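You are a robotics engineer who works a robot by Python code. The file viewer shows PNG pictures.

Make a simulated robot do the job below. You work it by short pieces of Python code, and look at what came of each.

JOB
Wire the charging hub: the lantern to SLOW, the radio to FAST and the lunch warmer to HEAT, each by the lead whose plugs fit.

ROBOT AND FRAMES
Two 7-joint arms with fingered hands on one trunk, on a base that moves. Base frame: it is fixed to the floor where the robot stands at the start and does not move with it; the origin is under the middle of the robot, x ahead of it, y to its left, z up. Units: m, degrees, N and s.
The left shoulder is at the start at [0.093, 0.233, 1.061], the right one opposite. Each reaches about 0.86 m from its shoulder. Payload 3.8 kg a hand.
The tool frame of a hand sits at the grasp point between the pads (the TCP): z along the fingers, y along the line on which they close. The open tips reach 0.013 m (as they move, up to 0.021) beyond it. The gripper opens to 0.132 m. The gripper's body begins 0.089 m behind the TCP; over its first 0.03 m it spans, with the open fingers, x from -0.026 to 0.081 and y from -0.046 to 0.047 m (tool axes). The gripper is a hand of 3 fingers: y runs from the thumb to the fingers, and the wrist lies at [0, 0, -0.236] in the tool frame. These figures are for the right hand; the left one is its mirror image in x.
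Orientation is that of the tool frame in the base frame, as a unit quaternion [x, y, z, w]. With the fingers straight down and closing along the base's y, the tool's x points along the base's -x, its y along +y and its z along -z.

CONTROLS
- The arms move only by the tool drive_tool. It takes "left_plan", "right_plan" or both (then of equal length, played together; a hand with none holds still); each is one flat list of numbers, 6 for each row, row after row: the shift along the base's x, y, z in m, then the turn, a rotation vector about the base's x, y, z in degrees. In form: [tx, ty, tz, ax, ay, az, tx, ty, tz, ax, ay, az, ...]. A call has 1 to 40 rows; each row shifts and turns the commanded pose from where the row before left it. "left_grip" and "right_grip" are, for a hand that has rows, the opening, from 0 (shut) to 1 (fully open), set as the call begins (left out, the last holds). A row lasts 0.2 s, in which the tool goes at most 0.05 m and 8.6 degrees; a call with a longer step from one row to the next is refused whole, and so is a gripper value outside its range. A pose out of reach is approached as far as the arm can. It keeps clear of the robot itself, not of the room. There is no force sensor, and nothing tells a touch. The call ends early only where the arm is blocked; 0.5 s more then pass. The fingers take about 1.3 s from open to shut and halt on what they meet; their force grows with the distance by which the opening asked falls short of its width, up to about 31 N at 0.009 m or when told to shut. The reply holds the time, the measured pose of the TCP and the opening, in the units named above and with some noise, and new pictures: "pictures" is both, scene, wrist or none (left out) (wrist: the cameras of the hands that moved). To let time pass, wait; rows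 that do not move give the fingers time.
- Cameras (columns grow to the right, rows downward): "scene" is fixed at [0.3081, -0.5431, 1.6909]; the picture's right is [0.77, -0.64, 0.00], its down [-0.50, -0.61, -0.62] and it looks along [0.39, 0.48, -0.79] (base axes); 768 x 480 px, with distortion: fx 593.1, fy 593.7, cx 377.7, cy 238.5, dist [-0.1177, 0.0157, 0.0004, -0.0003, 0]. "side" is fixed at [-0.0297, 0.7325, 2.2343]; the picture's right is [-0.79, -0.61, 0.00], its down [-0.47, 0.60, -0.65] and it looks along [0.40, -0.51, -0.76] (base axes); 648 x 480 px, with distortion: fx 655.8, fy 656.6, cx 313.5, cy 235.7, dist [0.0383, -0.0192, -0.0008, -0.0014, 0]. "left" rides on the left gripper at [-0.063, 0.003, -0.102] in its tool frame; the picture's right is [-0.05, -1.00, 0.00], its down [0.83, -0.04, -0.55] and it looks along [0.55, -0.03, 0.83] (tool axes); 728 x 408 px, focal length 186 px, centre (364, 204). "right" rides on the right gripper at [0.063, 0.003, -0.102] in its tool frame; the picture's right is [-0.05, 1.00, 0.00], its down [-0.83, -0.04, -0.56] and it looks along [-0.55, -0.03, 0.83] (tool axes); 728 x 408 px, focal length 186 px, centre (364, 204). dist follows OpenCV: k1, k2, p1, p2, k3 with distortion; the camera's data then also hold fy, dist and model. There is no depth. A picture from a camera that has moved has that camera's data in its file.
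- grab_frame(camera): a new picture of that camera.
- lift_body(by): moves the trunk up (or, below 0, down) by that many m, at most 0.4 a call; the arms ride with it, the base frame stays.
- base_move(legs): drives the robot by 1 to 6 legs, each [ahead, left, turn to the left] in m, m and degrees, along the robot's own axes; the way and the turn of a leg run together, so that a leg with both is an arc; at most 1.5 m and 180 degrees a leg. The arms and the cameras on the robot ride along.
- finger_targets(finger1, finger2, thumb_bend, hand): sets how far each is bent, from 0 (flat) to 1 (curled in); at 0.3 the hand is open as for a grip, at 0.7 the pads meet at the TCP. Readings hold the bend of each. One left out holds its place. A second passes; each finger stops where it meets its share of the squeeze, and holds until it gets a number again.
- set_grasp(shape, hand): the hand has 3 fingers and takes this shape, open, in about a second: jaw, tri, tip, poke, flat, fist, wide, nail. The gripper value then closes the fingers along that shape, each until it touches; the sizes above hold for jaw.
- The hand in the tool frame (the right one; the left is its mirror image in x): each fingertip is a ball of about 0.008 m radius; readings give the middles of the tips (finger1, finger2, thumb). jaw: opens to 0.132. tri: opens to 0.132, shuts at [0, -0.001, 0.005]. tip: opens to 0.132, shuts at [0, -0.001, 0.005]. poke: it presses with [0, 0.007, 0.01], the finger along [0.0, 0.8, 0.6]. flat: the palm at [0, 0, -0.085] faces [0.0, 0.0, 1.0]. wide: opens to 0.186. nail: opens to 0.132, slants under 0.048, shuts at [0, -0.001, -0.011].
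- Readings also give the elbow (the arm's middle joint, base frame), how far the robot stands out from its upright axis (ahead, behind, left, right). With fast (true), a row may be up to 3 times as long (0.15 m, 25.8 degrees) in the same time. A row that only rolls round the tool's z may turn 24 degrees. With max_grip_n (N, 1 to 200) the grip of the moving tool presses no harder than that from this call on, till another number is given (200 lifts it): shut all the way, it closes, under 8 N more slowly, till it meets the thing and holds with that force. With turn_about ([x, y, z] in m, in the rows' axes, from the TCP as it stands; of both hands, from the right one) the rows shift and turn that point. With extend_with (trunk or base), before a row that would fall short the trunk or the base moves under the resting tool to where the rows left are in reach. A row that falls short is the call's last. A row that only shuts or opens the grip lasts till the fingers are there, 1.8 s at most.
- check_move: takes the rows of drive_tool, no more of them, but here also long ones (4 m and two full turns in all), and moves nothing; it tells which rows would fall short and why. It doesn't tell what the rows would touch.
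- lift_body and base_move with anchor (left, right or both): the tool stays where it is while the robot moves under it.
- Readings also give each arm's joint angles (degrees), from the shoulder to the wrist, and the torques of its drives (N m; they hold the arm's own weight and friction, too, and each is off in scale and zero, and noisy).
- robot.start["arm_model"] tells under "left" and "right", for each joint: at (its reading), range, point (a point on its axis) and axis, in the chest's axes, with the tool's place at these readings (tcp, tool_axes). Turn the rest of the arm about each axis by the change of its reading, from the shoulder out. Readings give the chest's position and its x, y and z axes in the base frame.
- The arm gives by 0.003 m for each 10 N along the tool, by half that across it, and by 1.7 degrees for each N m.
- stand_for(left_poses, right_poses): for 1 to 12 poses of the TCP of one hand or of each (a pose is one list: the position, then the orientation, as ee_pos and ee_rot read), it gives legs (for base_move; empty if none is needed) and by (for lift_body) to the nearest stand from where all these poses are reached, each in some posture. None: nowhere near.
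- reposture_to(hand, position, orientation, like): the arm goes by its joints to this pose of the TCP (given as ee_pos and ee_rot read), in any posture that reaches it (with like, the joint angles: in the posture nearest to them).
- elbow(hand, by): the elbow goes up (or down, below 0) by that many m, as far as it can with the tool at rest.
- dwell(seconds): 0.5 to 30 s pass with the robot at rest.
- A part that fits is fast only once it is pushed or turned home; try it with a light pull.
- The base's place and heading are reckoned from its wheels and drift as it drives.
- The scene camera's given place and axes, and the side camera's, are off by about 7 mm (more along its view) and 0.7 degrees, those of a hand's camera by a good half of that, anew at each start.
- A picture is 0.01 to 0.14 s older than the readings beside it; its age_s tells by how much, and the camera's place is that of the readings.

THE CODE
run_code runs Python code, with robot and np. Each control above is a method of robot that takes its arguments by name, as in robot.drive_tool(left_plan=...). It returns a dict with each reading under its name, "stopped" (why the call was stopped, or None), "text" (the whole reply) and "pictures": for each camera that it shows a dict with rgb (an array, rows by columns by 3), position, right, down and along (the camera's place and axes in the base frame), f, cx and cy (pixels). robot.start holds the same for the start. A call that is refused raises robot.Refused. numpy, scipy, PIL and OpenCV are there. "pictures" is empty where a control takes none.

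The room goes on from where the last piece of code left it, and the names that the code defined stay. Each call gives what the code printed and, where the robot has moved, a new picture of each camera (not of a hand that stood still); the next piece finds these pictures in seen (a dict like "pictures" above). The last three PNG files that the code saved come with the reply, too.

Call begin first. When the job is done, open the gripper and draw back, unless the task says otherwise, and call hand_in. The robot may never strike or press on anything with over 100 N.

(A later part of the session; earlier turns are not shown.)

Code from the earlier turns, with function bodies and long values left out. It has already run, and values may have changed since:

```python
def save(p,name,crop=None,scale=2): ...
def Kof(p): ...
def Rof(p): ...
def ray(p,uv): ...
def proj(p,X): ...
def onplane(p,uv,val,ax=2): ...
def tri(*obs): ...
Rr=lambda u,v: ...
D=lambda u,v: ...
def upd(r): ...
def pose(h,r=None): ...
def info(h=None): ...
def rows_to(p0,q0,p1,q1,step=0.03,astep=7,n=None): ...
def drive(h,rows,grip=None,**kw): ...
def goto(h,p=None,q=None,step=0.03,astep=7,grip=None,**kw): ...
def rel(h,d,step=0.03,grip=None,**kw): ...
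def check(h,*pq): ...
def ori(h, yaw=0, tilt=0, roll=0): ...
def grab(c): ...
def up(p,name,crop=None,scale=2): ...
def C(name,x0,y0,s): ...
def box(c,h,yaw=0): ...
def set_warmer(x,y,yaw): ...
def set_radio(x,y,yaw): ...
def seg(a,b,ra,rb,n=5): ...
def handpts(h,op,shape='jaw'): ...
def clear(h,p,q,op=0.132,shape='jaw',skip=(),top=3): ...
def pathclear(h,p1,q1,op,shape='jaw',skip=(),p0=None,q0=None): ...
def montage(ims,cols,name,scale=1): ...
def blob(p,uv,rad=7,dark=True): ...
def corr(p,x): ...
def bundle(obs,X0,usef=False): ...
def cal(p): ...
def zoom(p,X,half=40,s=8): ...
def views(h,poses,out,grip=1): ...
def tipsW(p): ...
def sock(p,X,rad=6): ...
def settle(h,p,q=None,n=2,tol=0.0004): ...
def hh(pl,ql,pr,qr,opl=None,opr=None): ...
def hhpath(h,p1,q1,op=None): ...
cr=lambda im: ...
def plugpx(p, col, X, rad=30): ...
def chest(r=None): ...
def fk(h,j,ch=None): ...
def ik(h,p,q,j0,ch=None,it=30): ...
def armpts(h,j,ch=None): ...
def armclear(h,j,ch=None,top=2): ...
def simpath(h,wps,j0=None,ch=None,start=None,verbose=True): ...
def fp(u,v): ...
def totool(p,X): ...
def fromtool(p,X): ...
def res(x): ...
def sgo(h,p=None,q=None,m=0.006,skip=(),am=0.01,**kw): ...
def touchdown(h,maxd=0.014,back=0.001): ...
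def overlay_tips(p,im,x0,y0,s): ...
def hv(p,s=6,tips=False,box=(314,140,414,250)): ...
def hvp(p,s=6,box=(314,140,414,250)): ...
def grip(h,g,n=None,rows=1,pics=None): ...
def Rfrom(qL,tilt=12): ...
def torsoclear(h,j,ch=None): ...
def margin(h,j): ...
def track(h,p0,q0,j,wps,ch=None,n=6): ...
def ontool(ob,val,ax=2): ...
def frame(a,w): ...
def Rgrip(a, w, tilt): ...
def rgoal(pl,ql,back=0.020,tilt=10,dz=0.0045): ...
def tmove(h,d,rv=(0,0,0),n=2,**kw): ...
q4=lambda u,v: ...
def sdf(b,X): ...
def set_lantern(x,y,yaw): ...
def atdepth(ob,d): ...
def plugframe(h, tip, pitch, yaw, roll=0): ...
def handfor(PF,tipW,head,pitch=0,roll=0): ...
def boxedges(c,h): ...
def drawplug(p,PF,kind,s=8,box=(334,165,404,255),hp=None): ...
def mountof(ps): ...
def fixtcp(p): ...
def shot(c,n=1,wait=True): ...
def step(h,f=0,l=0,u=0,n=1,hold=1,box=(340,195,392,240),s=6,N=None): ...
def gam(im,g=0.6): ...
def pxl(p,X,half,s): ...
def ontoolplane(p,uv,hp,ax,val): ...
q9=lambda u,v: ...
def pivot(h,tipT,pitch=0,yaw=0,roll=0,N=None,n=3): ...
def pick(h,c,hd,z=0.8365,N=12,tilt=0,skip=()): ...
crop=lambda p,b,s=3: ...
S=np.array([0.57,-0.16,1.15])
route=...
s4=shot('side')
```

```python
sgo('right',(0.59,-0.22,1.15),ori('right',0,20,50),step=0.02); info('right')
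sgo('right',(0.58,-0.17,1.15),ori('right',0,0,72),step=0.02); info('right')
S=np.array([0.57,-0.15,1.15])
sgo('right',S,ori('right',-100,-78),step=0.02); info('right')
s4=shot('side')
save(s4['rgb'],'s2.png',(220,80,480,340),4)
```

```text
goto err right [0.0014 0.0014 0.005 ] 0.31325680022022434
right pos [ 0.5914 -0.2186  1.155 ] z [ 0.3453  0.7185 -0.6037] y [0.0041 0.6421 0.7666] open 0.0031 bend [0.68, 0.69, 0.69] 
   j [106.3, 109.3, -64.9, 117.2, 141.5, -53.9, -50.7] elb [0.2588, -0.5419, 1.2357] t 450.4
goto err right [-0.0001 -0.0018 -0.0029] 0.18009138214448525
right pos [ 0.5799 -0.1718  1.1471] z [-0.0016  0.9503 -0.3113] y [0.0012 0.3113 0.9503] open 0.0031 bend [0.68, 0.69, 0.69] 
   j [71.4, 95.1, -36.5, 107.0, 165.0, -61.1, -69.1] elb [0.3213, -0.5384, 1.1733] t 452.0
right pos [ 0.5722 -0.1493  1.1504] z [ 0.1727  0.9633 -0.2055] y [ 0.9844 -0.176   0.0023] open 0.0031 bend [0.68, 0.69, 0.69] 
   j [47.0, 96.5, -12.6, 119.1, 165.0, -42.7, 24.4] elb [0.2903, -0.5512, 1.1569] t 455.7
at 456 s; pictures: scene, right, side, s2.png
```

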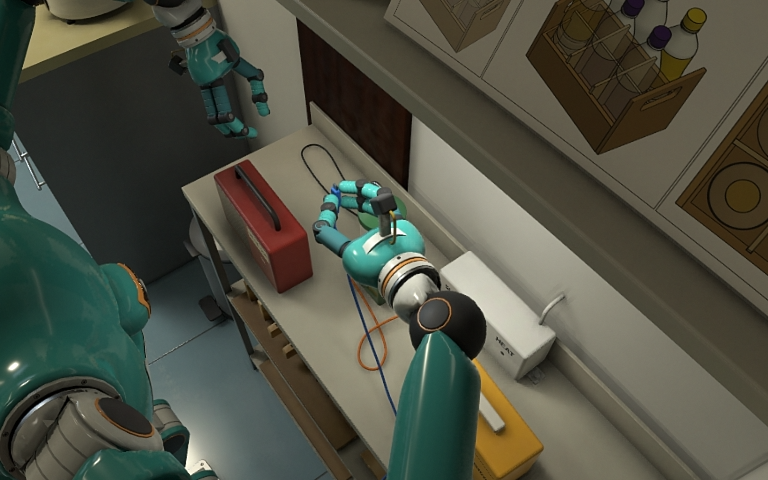

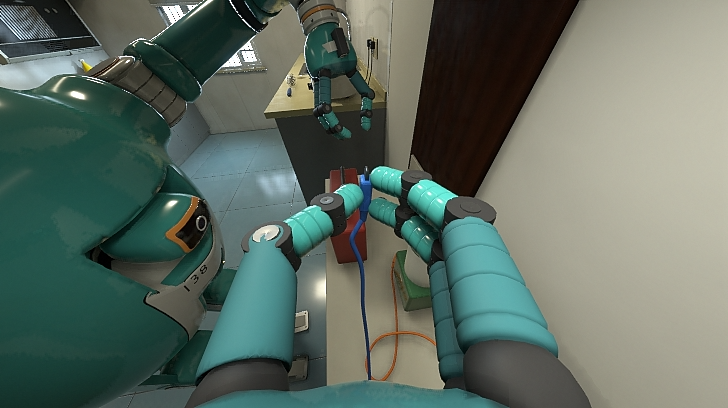

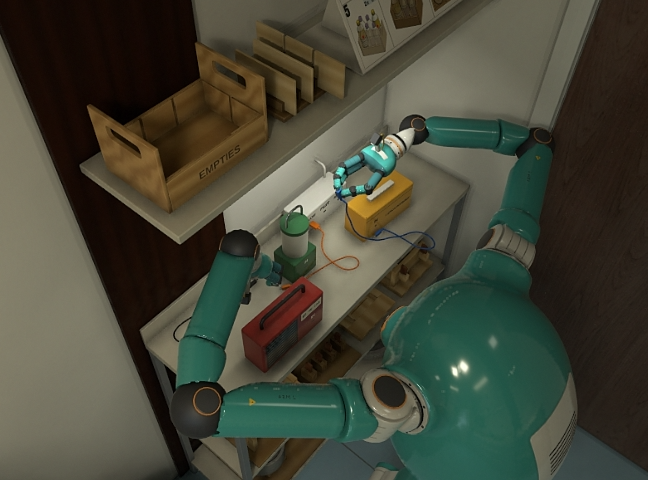

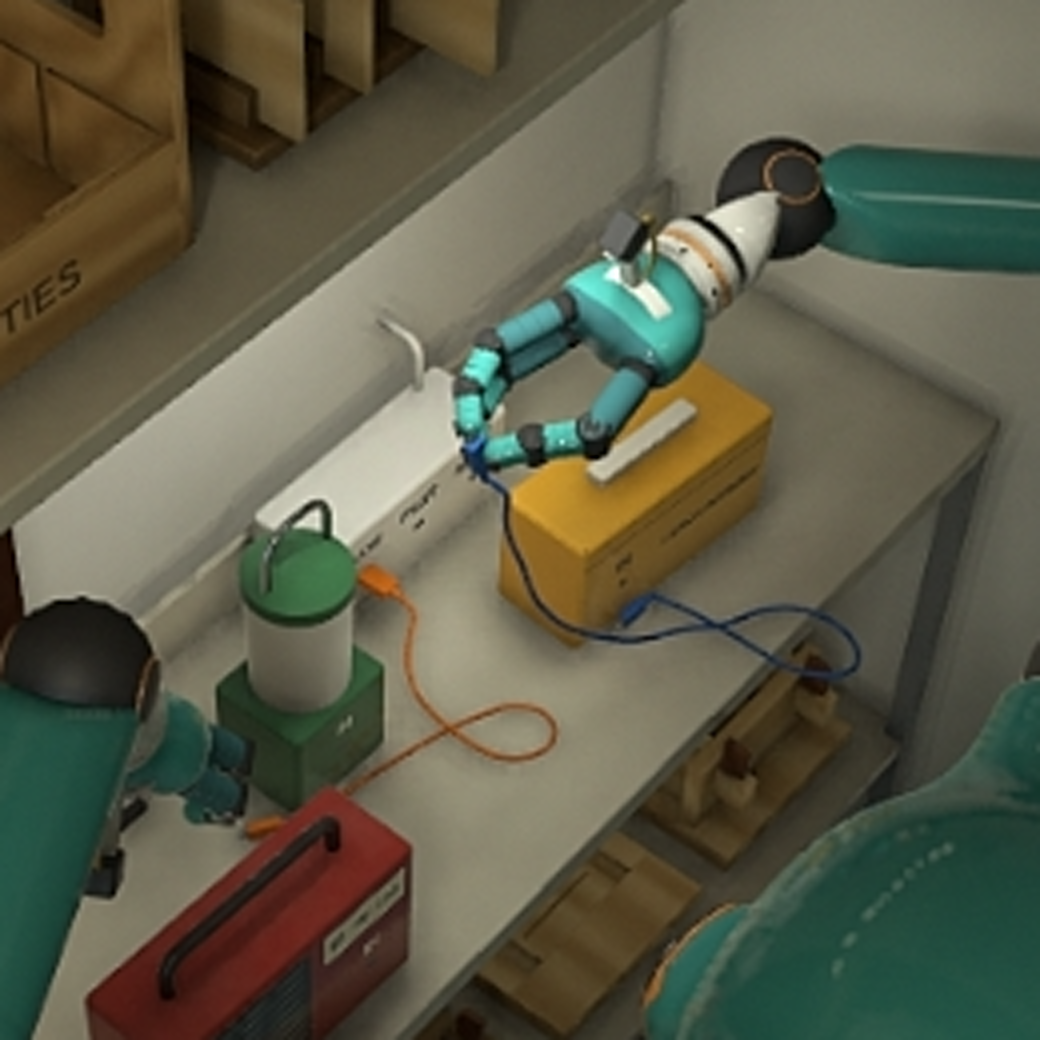

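```python
qL=ori('left',-60,80)
zl=qL.apply([0,0,1])
PLn=S-[0,0,0.07]-0.07*zl
simpath('left',[((0.55,0.02,1.10),ori('left',-60,55)),(PLn,qL)])
sgo('left',(0.55,0.02,1.10),ori('left',-60,55))
sgo('left',PLn,qL); info('left')
l1=shot('left',2); r1=shot('right',2)
save(l1['rgb'],'l1.png'); save(r1['rgb'],'r1.png')
```

```text
left [0.55 0.02 1.1 ] j [119.  84. -74. 141.  82. -38. -50.] err 0.000 arm (0.041, 'shelf') hand [(0.0977, 'rhandle')] elb [0.39 0.48 1.24]
left [ 0.5355 -0.0903  1.0922] j [ 55.   9. -21. 143.  32. -82. -78.] err 0.000 arm (0.032, 'table') hand [(0.0773, 'rhandle')] elb [0.4  0.24 0.86]
left pos [ 0.5361 -0.0901  1.0944] z [ 0.4886 -0.8547 -0.1752] y [-0.8685 -0.4956 -0.0042] open 0.0391 bend [0.58, 0.58, 0.58] 
   j [62.3, 27.5, -29.9, 143.3, 33.3, -69.4, -60.4] elb [0.4404, 0.3215, 0.9212] t 459.8
at 461 s; pictures: scene, left, side, l1.png, r1.png
```

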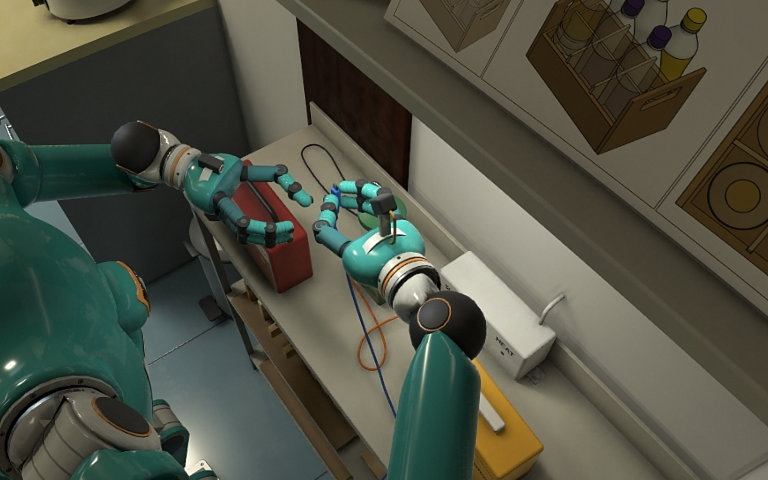

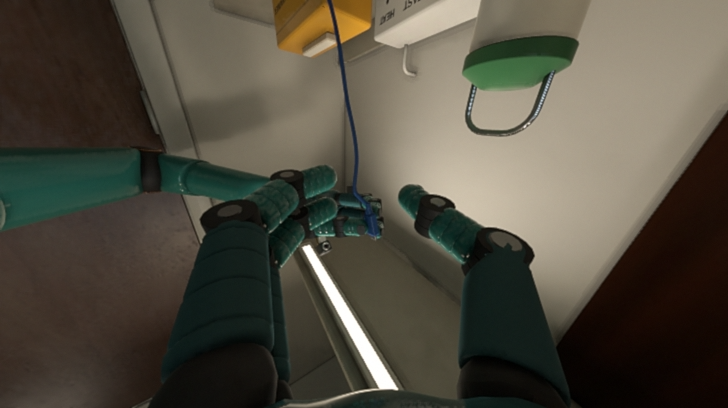

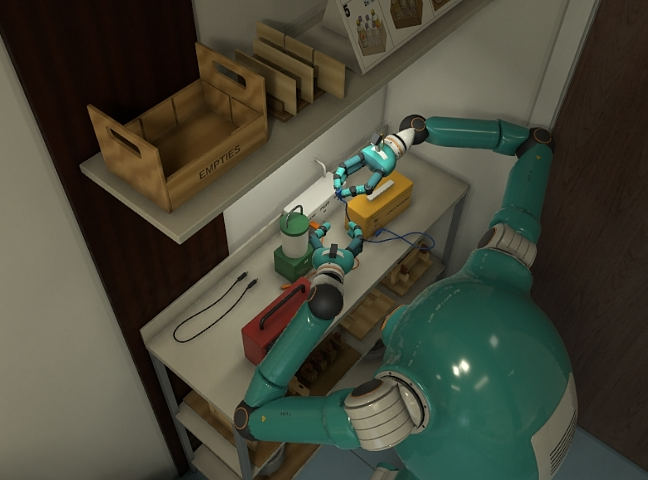

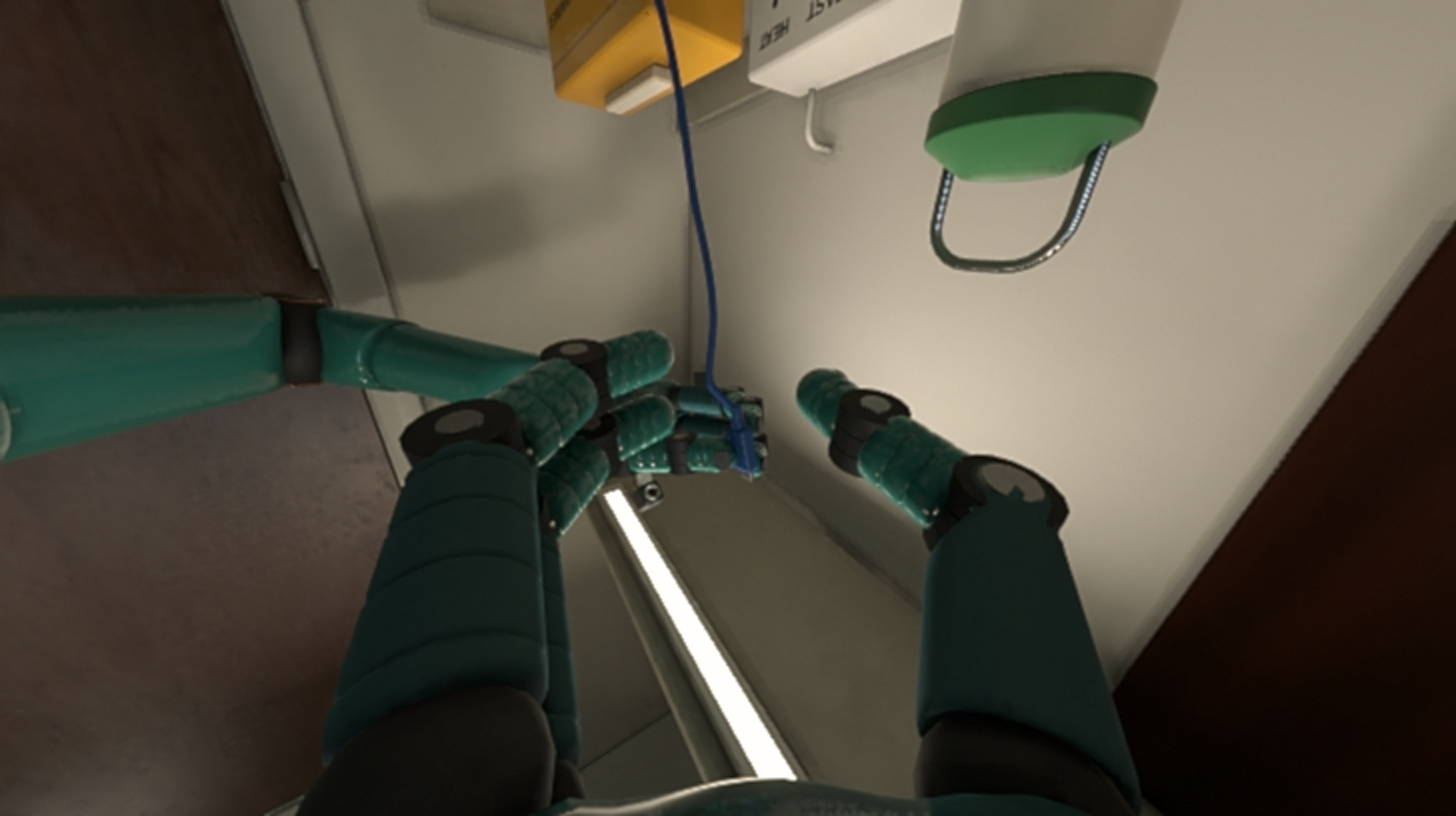

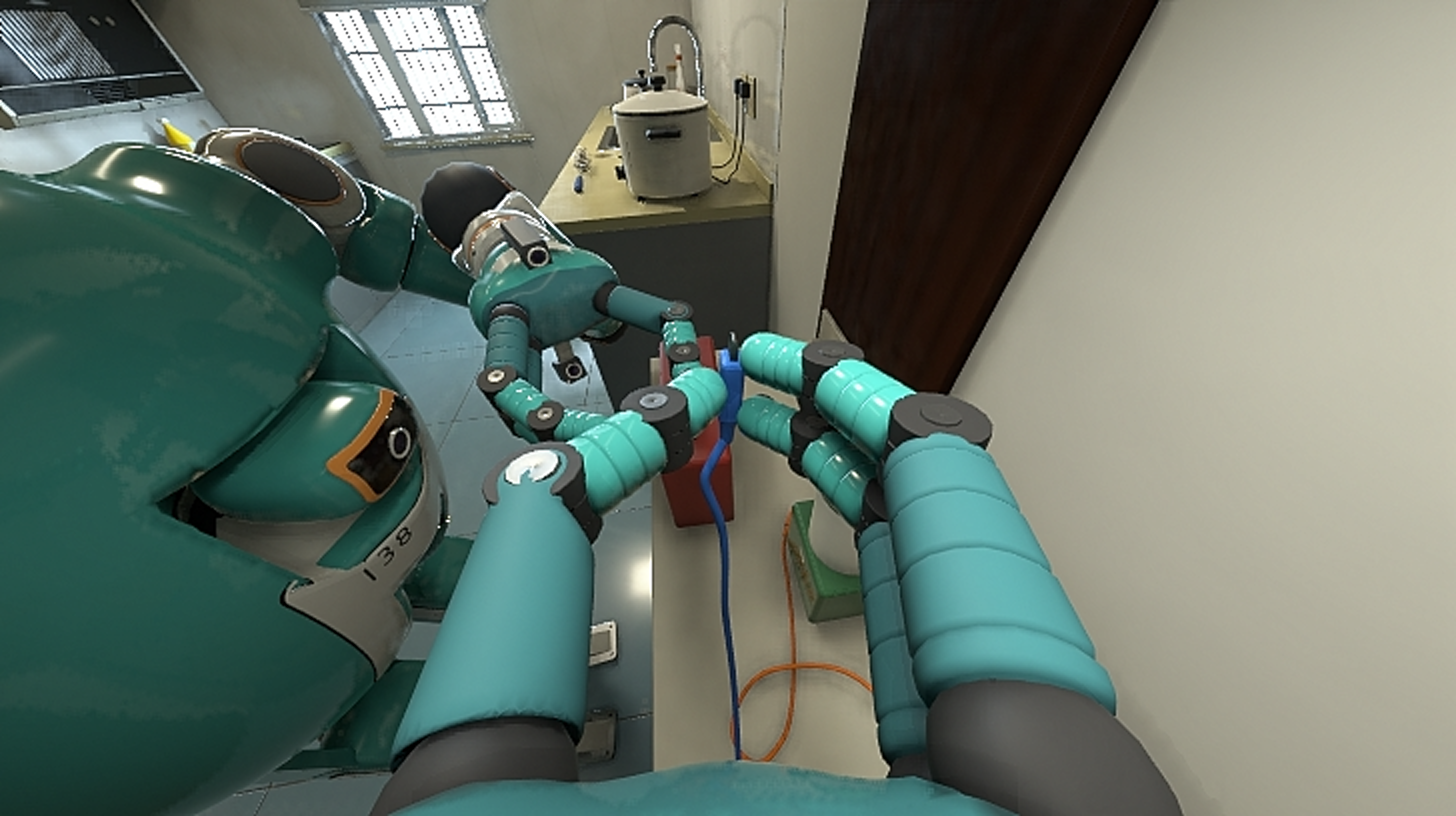

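```python
def cmask(im,col):
    r,g,b=[im[...,i].astype(float) for i in range(3)]
    if col=='blue': return np.clip((b-np.maximum(r,g)*1.25-6)/(b+10),0,1)
    if col=='orange': return np.clip((r-g*1.45-10)/(r+10),0,1)*(b<g)
def cline(p,col,box,ax=0):
    m=cmask(p['rgb'],col)[box[1]:box[3],box[0]:box[2]]; out=[]
    if ax==0:
        for i,row in enumerate(m):
            if row.sum()>0.15: out.append((box[0]+(row*np.arange(len(row))).sum()/row.sum(),box[1]+i))
    else:
        for i,row in enumerate(m.T):
            if row.sum()>0.15: out.append((box[0]+i,box[1]+(row*np.arange(len(row))).sum()/row.sum()))
    return np.array(out)
def cord3d(pa,la,pb,lb,every=4):
    pa=cal(pa); pb=cal(pb); RB=[ray(pb,u) for u in lb]; out=[]
    for u in la[::every]:
        o,v=ray(pa,u); best=None
        for o2,v2 in RB:
            A=np.array([v,-v2]).T; t=np.linalg.lstsq(A,o2-o,rcond=None)[0]
            d=np.linalg.norm(o+t[0]*v-o2-t[1]*v2)
            if t[0]>0.03 and t[1]>0.03 and (best is None or d<best[0]): best=(d,(o+t[0]*v+o2+t[1]*v2)/2)
        if best: out.append(list(best[1])+[best[0]])
    return np.array(out)
la=cline(l1,'blue',(325,60,385,240)); lb=cline(r1,'blue',(345,172,378,375))
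C=cord3d(l1,la,r1,lb,6); print(C)
```

```text
[[ 0.5609 -0.1523  1.1187  0.0003]
 [ 0.5655 -0.1489  1.1249  0.0003]
 [ 0.5713 -0.1433  1.1382  0.0001]
 [ 0.5738 -0.1437  1.1459  0.0001]
 [ 0.5745 -0.1392  1.1511  0.    ]
 [ 0.5743 -0.1377  1.1575  0.0001]]
at 461 s; pictures: none, as the robot has not moved
```

```python
print(l1['rgb'][120,346:358])
def cmask(im,col):
    r,g,b=[im[...,i].astype(float) for i in range(3)]
    if col=='blue': return np.clip((b-np.maximum(r,g)*1.1-2)/(b+10),0,1)
    if col=='orange': return np.clip((r-g*1.45-10)/(r+10),0,1)*(b<g)
la=cline(l1,'blue',(325,60,385,240)); lb=cline(r1,'blue',(345,172,378,375))
C=cord3d(l1,la,r1,lb,6); print(C)
```

```text
[[ 94  86  72]
 [102  94  82]
 [ 98  94  88]
 [ 66  68  73]
 [ 33  42  57]
 [ 25  36  54]
 [ 40  44  56]
 [ 80  78  76]
 [110 102  91]
 [112 104  88]
 [112 104  86]
 [112 104  86]]
[[ 0.5589 -0.1795  1.0049  0.0001]
 [ 0.5589 -0.1777  1.0096  0.0001]
 [ 0.5592 -0.1769  1.014   0.0002]
 [ 0.5594 -0.1753  1.0186  0.0002]
 [ 0.5593 -0.1728  1.0235  0.0002]
 [ 0.5596 -0.1723  1.028   0.    ]
 [ 0.56   -0.1709  1.0328  0.0002]
 [ 0.5604 -0.1705  1.0374  0.0003]
 [ 0.5609 -0.1685  1.0423  0.0001]
 [ 0.5615 -0.1673  1.0472  0.0003]
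 [ 0.5621 -0.1655  1.0522  0.0001]
 [ 0.5626 -0.1638  1.0572  0.    ]
 [ 0.5631 -0.1622  1.0623  0.    ]
 [ 0.5635 -0.1607  1.0674  0.0002]
 [ 0.5637 -0.1593  1.0726  0.    ]
 [ 0.5638 -0.1581  1.078   0.0002]
 [ 0.5636 -0.1569  1.0833  0.0001]
 [ 0.5629 -0.1549  1.0886  0.0003]
 [ 0.5625 -0.155   1.0943  0.    ]
 [ 0.561  -0.1531  1.0996  0.0001]
 [ 0.5602 -0.1528  1.1054  0.0002]
 [ 0.5594 -0.1526  1.1113  0.0001]
 [ 0.5602 -0.1524  1.1176  0.0001]
 [ 0.5646 -0.1498  1.1239  0.0002]
 [ 0.5702 -0.1441  1.1294  0.0004]
 [ 0.5712 -0.1427  1.1356  0.    ]
 [ 0.5734 -0.1434  1.1431  0.0003]
 [ 0.5745 -0.1407  1.1495  0.0002]
 [ 0.5744 -0.137   1.1546  0.0001]
 [ 0.573  -0.1336  1.1597  0.0001]]
at 461 s; pictures: none, as the robot has not moved
```

```python
qL=ori('left',-60,90); zl=qL.apply([0,0,1])
Pc=np.array([0.5636,-0.158,1.078]); PLc=Pc-0.002*zl
print(hh(PLc,qL,*pose('right')))
simpath('left',[(PLc,qL)])
sgo('left',PLc,qL,step=0.015); print(settle('left',PLc,qL)); info('left')
l1=shot('left',2); r1=shot('right',2)
la=cline(l1,'blue',(335,120,385,260)); lb=cline(r1,'blue',(345,172,378,375))
C=cord3d(l1,la,r1,lb,8); print(np.c_[totool(l1,C[:,:3]),C[:,3]])
montage([hv(l1,4,True,(294,130,434,310)),hv(r1,4,False,(294,150,434,330))],2,'z.png')
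```

```text
0.04523826812699186
left [ 0.5626 -0.1563  1.078 ] j [ 57.  17. -39. 131.  17. -52. -65.] err 0.000 arm (0.037, 'table') hand [(0.0603, 'radio')] elb [0.41 0.27 0.88]
[ 0.0013 -0.0012  0.0007]
left pos [ 0.5639 -0.1575  1.0787] z [ 0.5019 -0.8649  0.001 ] y [-0.8649 -0.5019 -0.0039] open 0.0391 bend [0.58, 0.58, 0.58] 
   j [57.0, 17.0, -38.6, 130.7, 16.7, -51.6, -65.2] elb [0.4132, 0.2674, 0.8792] t 464.5
[[-0.0411  0.0081  0.0112  0.0002]
 [-0.0371  0.0073  0.0109  0.0002]
 [-0.0331  0.0063  0.01    0.0001]
 [-0.0289  0.0052  0.0091  0.0002]
 [-0.0247  0.0038  0.0076  0.0002]
 [-0.0202  0.0029  0.007   0.0001]
 [-0.0155  0.002   0.0064  0.0002]
 [-0.0108  0.0008  0.0052  0.0001]
 [-0.006  -0.0001  0.004   0.0002]
 [-0.0008 -0.0009  0.003   0.0003]
 [ 0.0044 -0.0014  0.0018  0.0003]
 [ 0.0103 -0.0013  0.0016  0.0003]
 [ 0.0156 -0.0013 -0.0004  0.0002]
 [ 0.0213 -0.0011 -0.0015  0.0003]
 [ 0.0272 -0.0006 -0.0031  0.0001]
 [ 0.0335 -0.0004 -0.0044  0.0002]
 [ 0.0416 -0.0022 -0.004   0.0003]
 [ 0.0504 -0.0095 -0.0039  0.0002]]
at 466 s; pictures: scene, left, side, z.png
```

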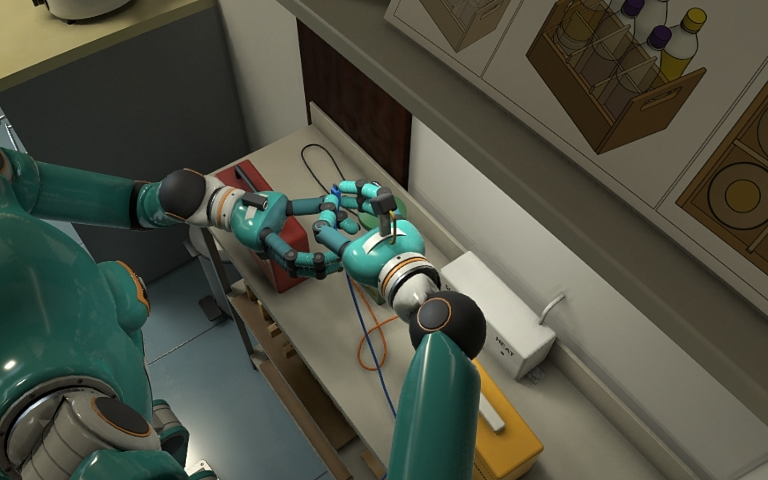

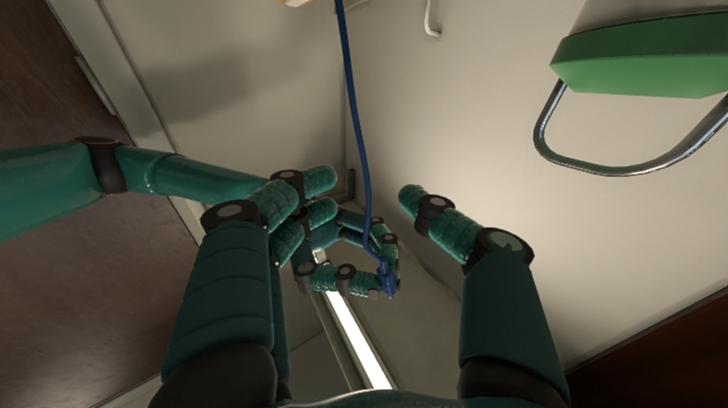

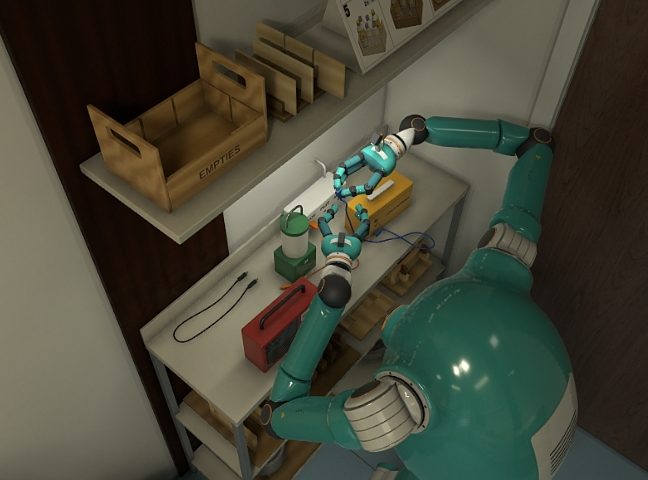

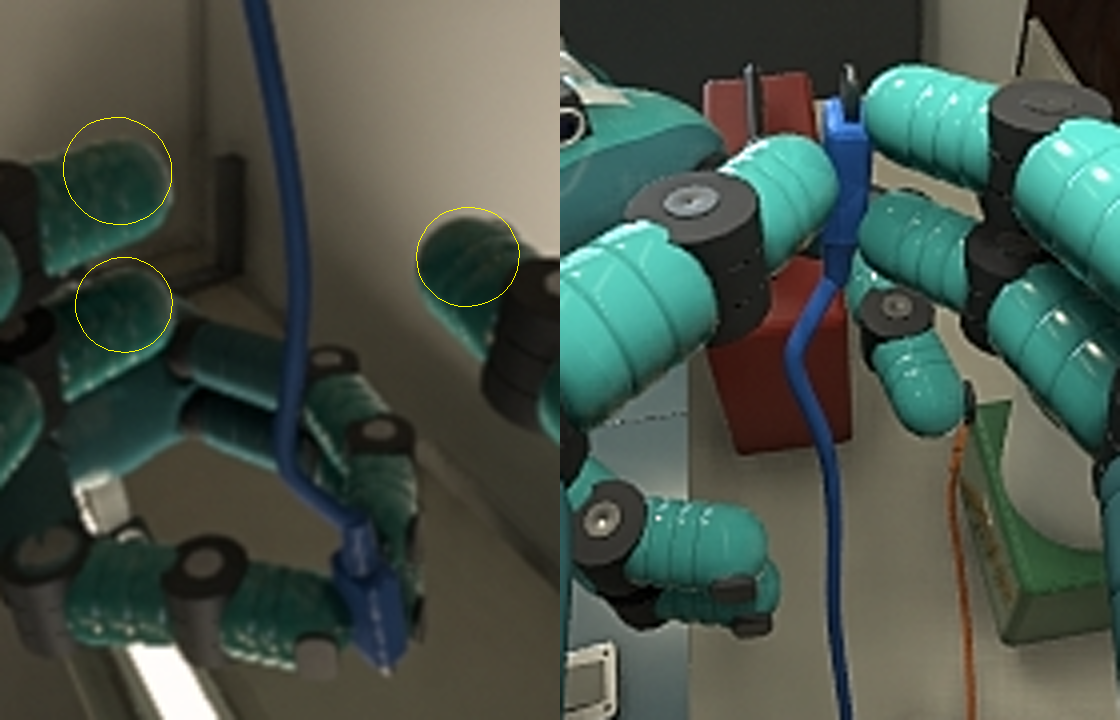

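```python
r=upd(robot.elbow(hand='left',by=0.2)); info('left')
print(settle('left',PLc,qL))
grip('left',0,22)
l1=shot('left',2); r1=shot('right',2)
montage([hv(l1,5,False,(314,140,414,290)),hv(r1,5,False,(314,165,414,315))],2,'z.png')
```

```text
left pos [ 0.5638 -0.1575  1.0783] z [ 0.4992 -0.8665 -0.0026] y [-0.8665 -0.4992 -0.0017] open 0.0391 bend [0.58, 0.58, 0.58] 
   j [91.3, 42.5, -72.2, 132.0, -8.8, -48.0, -3.8] elb [0.5105, 0.3401, 1.0713] t 467.2
[ 0.0006  0.0004 -0.0001]
grip 0.0 [[-0.0123, 0.0037, 0.005], [0.0117, 0.0012, 0.0047], [0.0002, -0.0024, 0.0026]] [0.72, 0.73, 0.7]
at 473 s; pictures: scene, left, side, z.png
```

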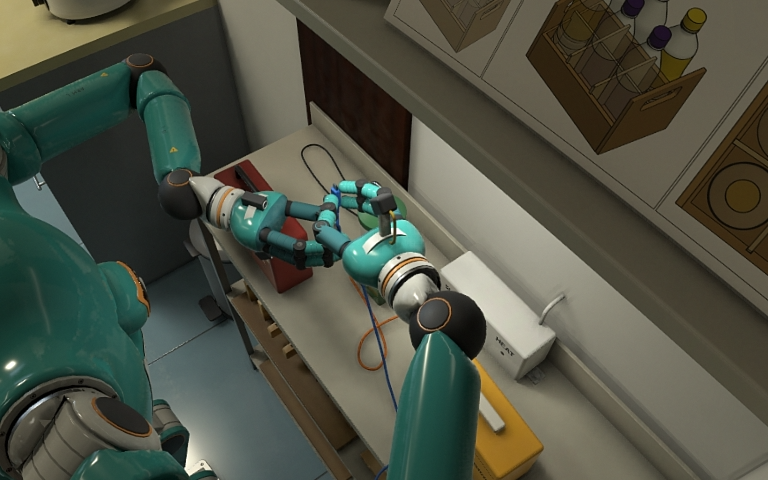

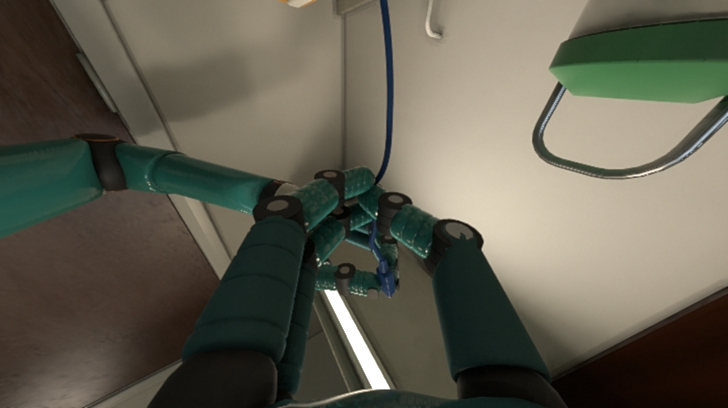

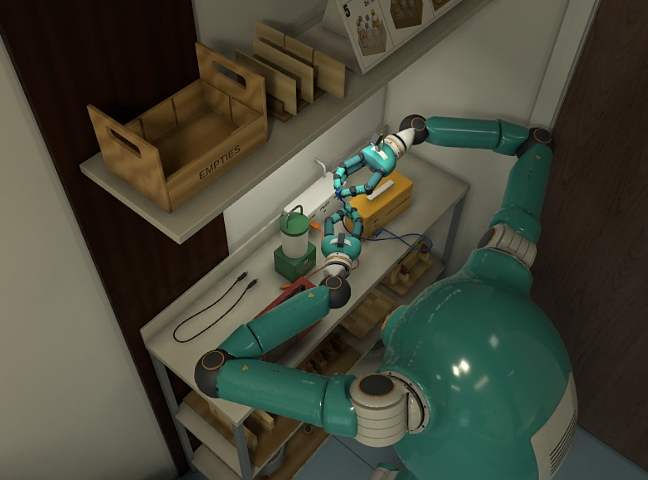

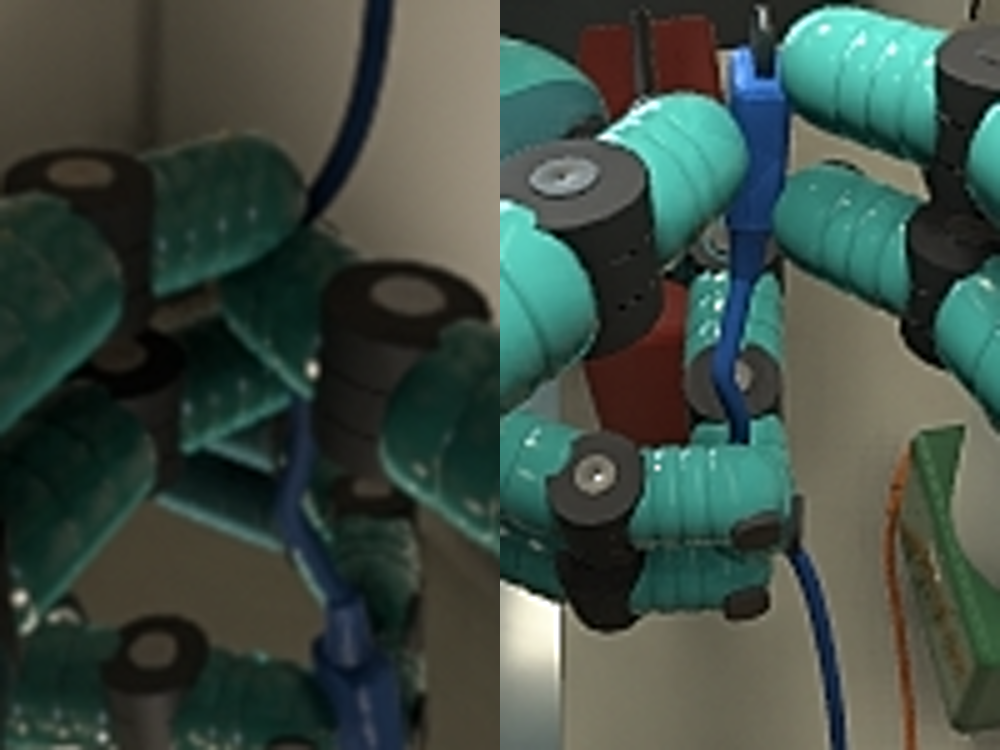

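```python
grip('right',0.3)
r0=shot('right',1)
tmove('right',(0,0,-0.06),n=4)
l1=shot('left',2); r1=shot('right',2)
montage([hv(r0,4,False,(294,150,434,330)),hv(r1,4,False,(294,110,434,290)),hv(l1,4,False,(294,130,434,310))],3,'z.png')
```

```text
grip 0.0381 [[0.0116, 0.0279, 0.0062], [-0.0118, 0.0279, 0.0058], [-0.0005, -0.029, 0.0042]] [0.58, 0.58, 0.58]
at 478 s; pictures: scene, right, left, side, z.png
```

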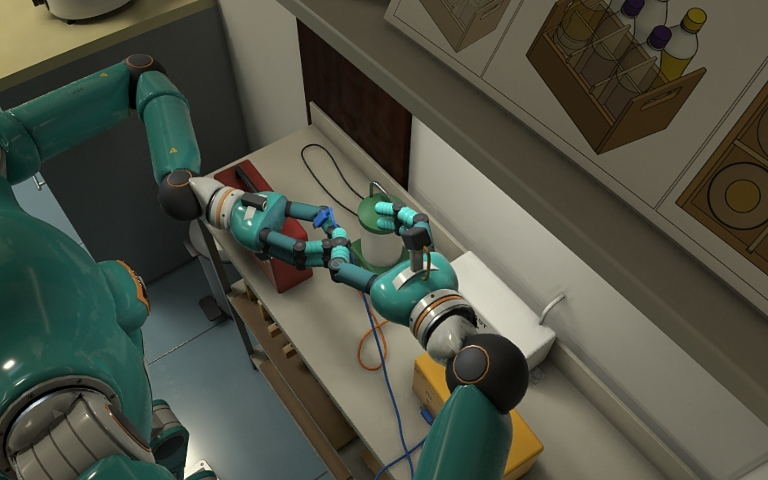

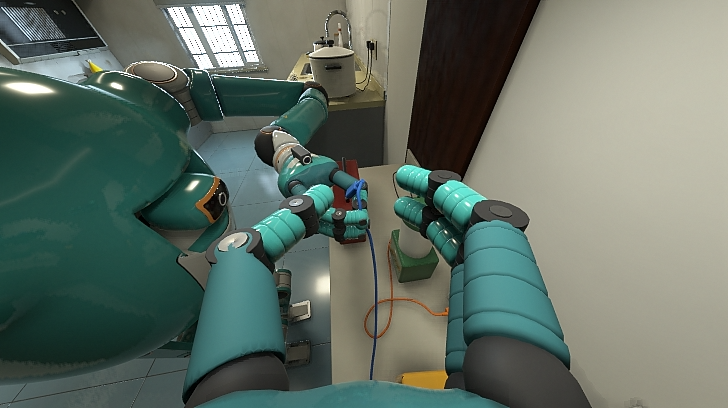

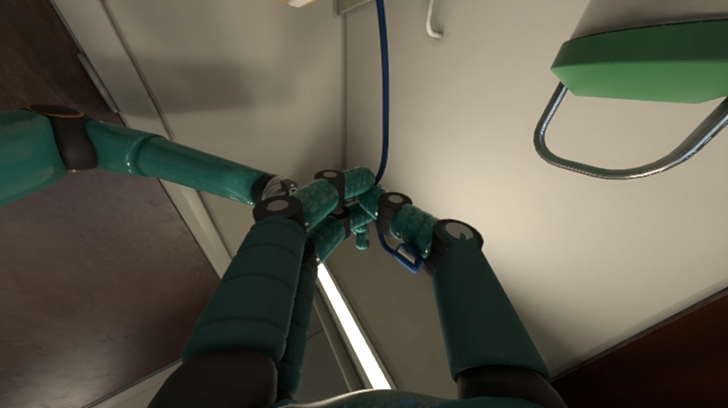

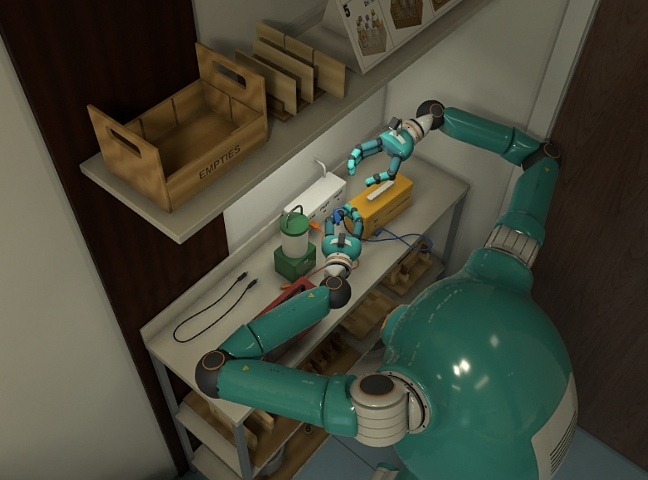

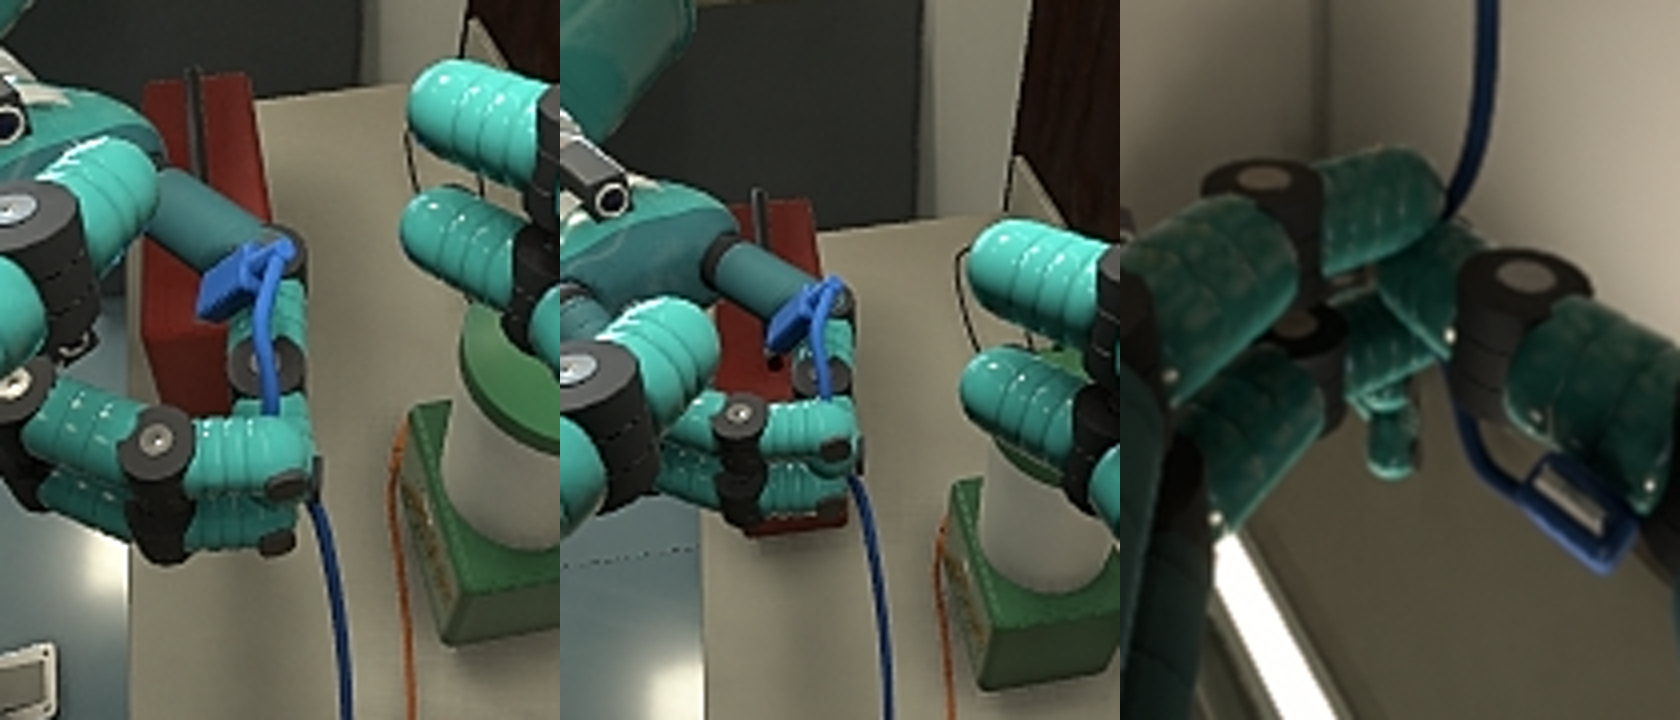

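```python
sgo('right',(0.56,-0.28,1.10),ori('right',-100,-78))
simpath('left',[((0.56,-0.15,1.06),ori('left',-60,50)),((0.56,-0.15,1.06),ori('left',-60,15))])
sgo('left',(0.56,-0.15,1.06),ori('left',-60,50),astep=5)
ra=shot('right',1)
sgo('left',(0.56,-0.15,1.06),ori('left',-60,15),astep=5); info('left')
upd(robot.dwell(seconds=1))
l1=shot('left',2); r1=shot('right',2)
montage([hv(ra,5,False,(314,130,414,280)),hv(r1,5,False,(314,130,414,280)),hv(l1,5,False,(314,150,414,300))],3,'z.png')
```

```text
left [ 0.56 -0.15  1.06] j [130.  45. -85. 122.  64. -45. -25.] err 0.000 arm (0.06, 'shelf') hand [(0.0676, 'ltop')] elb [0.5  0.3  1.27]
left [ 0.56 -0.15  1.06] j [139.  29. -86.  89. 113. -71. -62.] err 0.000 arm (0.039, 'shelf') hand [(0.0381, 'shelf')] elb [0.49 0.2  1.3 ]
left pos [ 0.559  -0.1498  1.0624] z [ 0.1266 -0.2246 -0.9662] y [-0.8676 -0.4973  0.0019] open 0.0 bend [0.72, 0.73, 0.7] 
   j [138.2, 29.4, -84.2, 89.5, 112.2, -71.7, -61.3] elb [0.4889, 0.2001, 1.3016] t 484.0
at 486 s; pictures: scene, right, left, side, z.png
```

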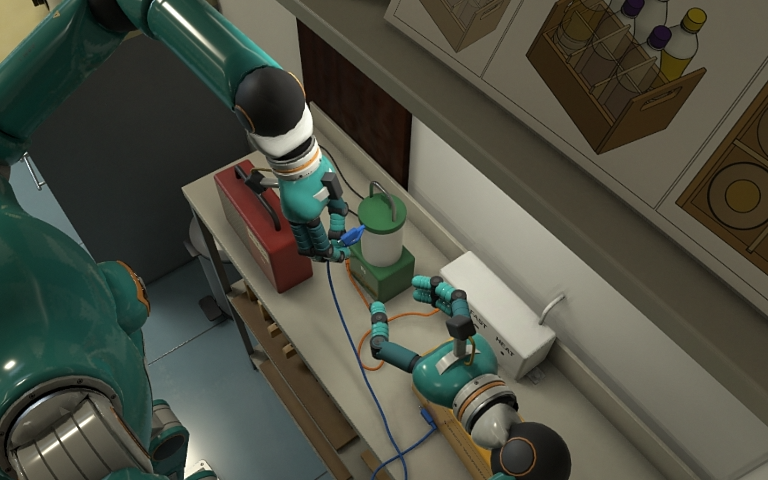

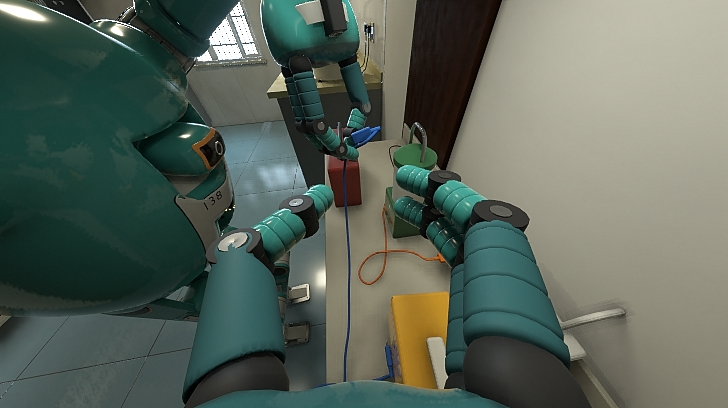

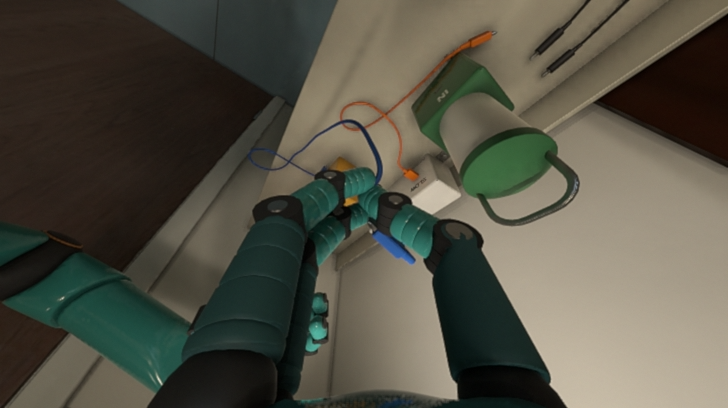

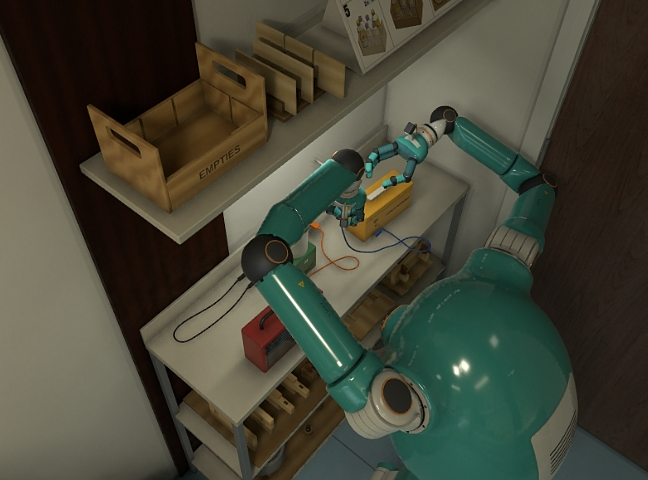

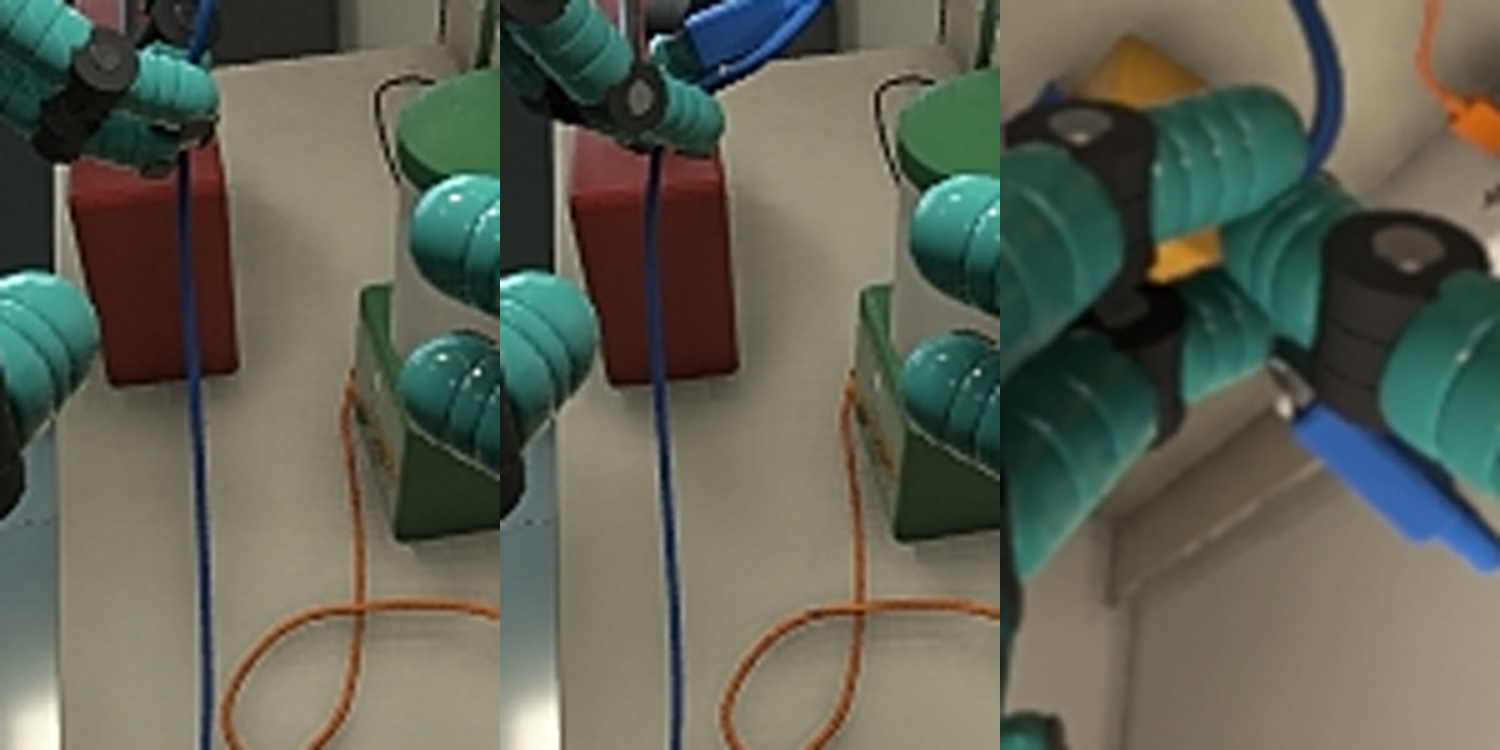

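```python
sc=shot('scene',2)
montage([hv(r1,8,False,(320,100,400,180)),hv(l1,8,False,(350,195,430,275)),hv(sc,8,False,(305,200,385,280))],3,'z.png')
```

```text
at 487 s; pictures: scene, side, z.png
```

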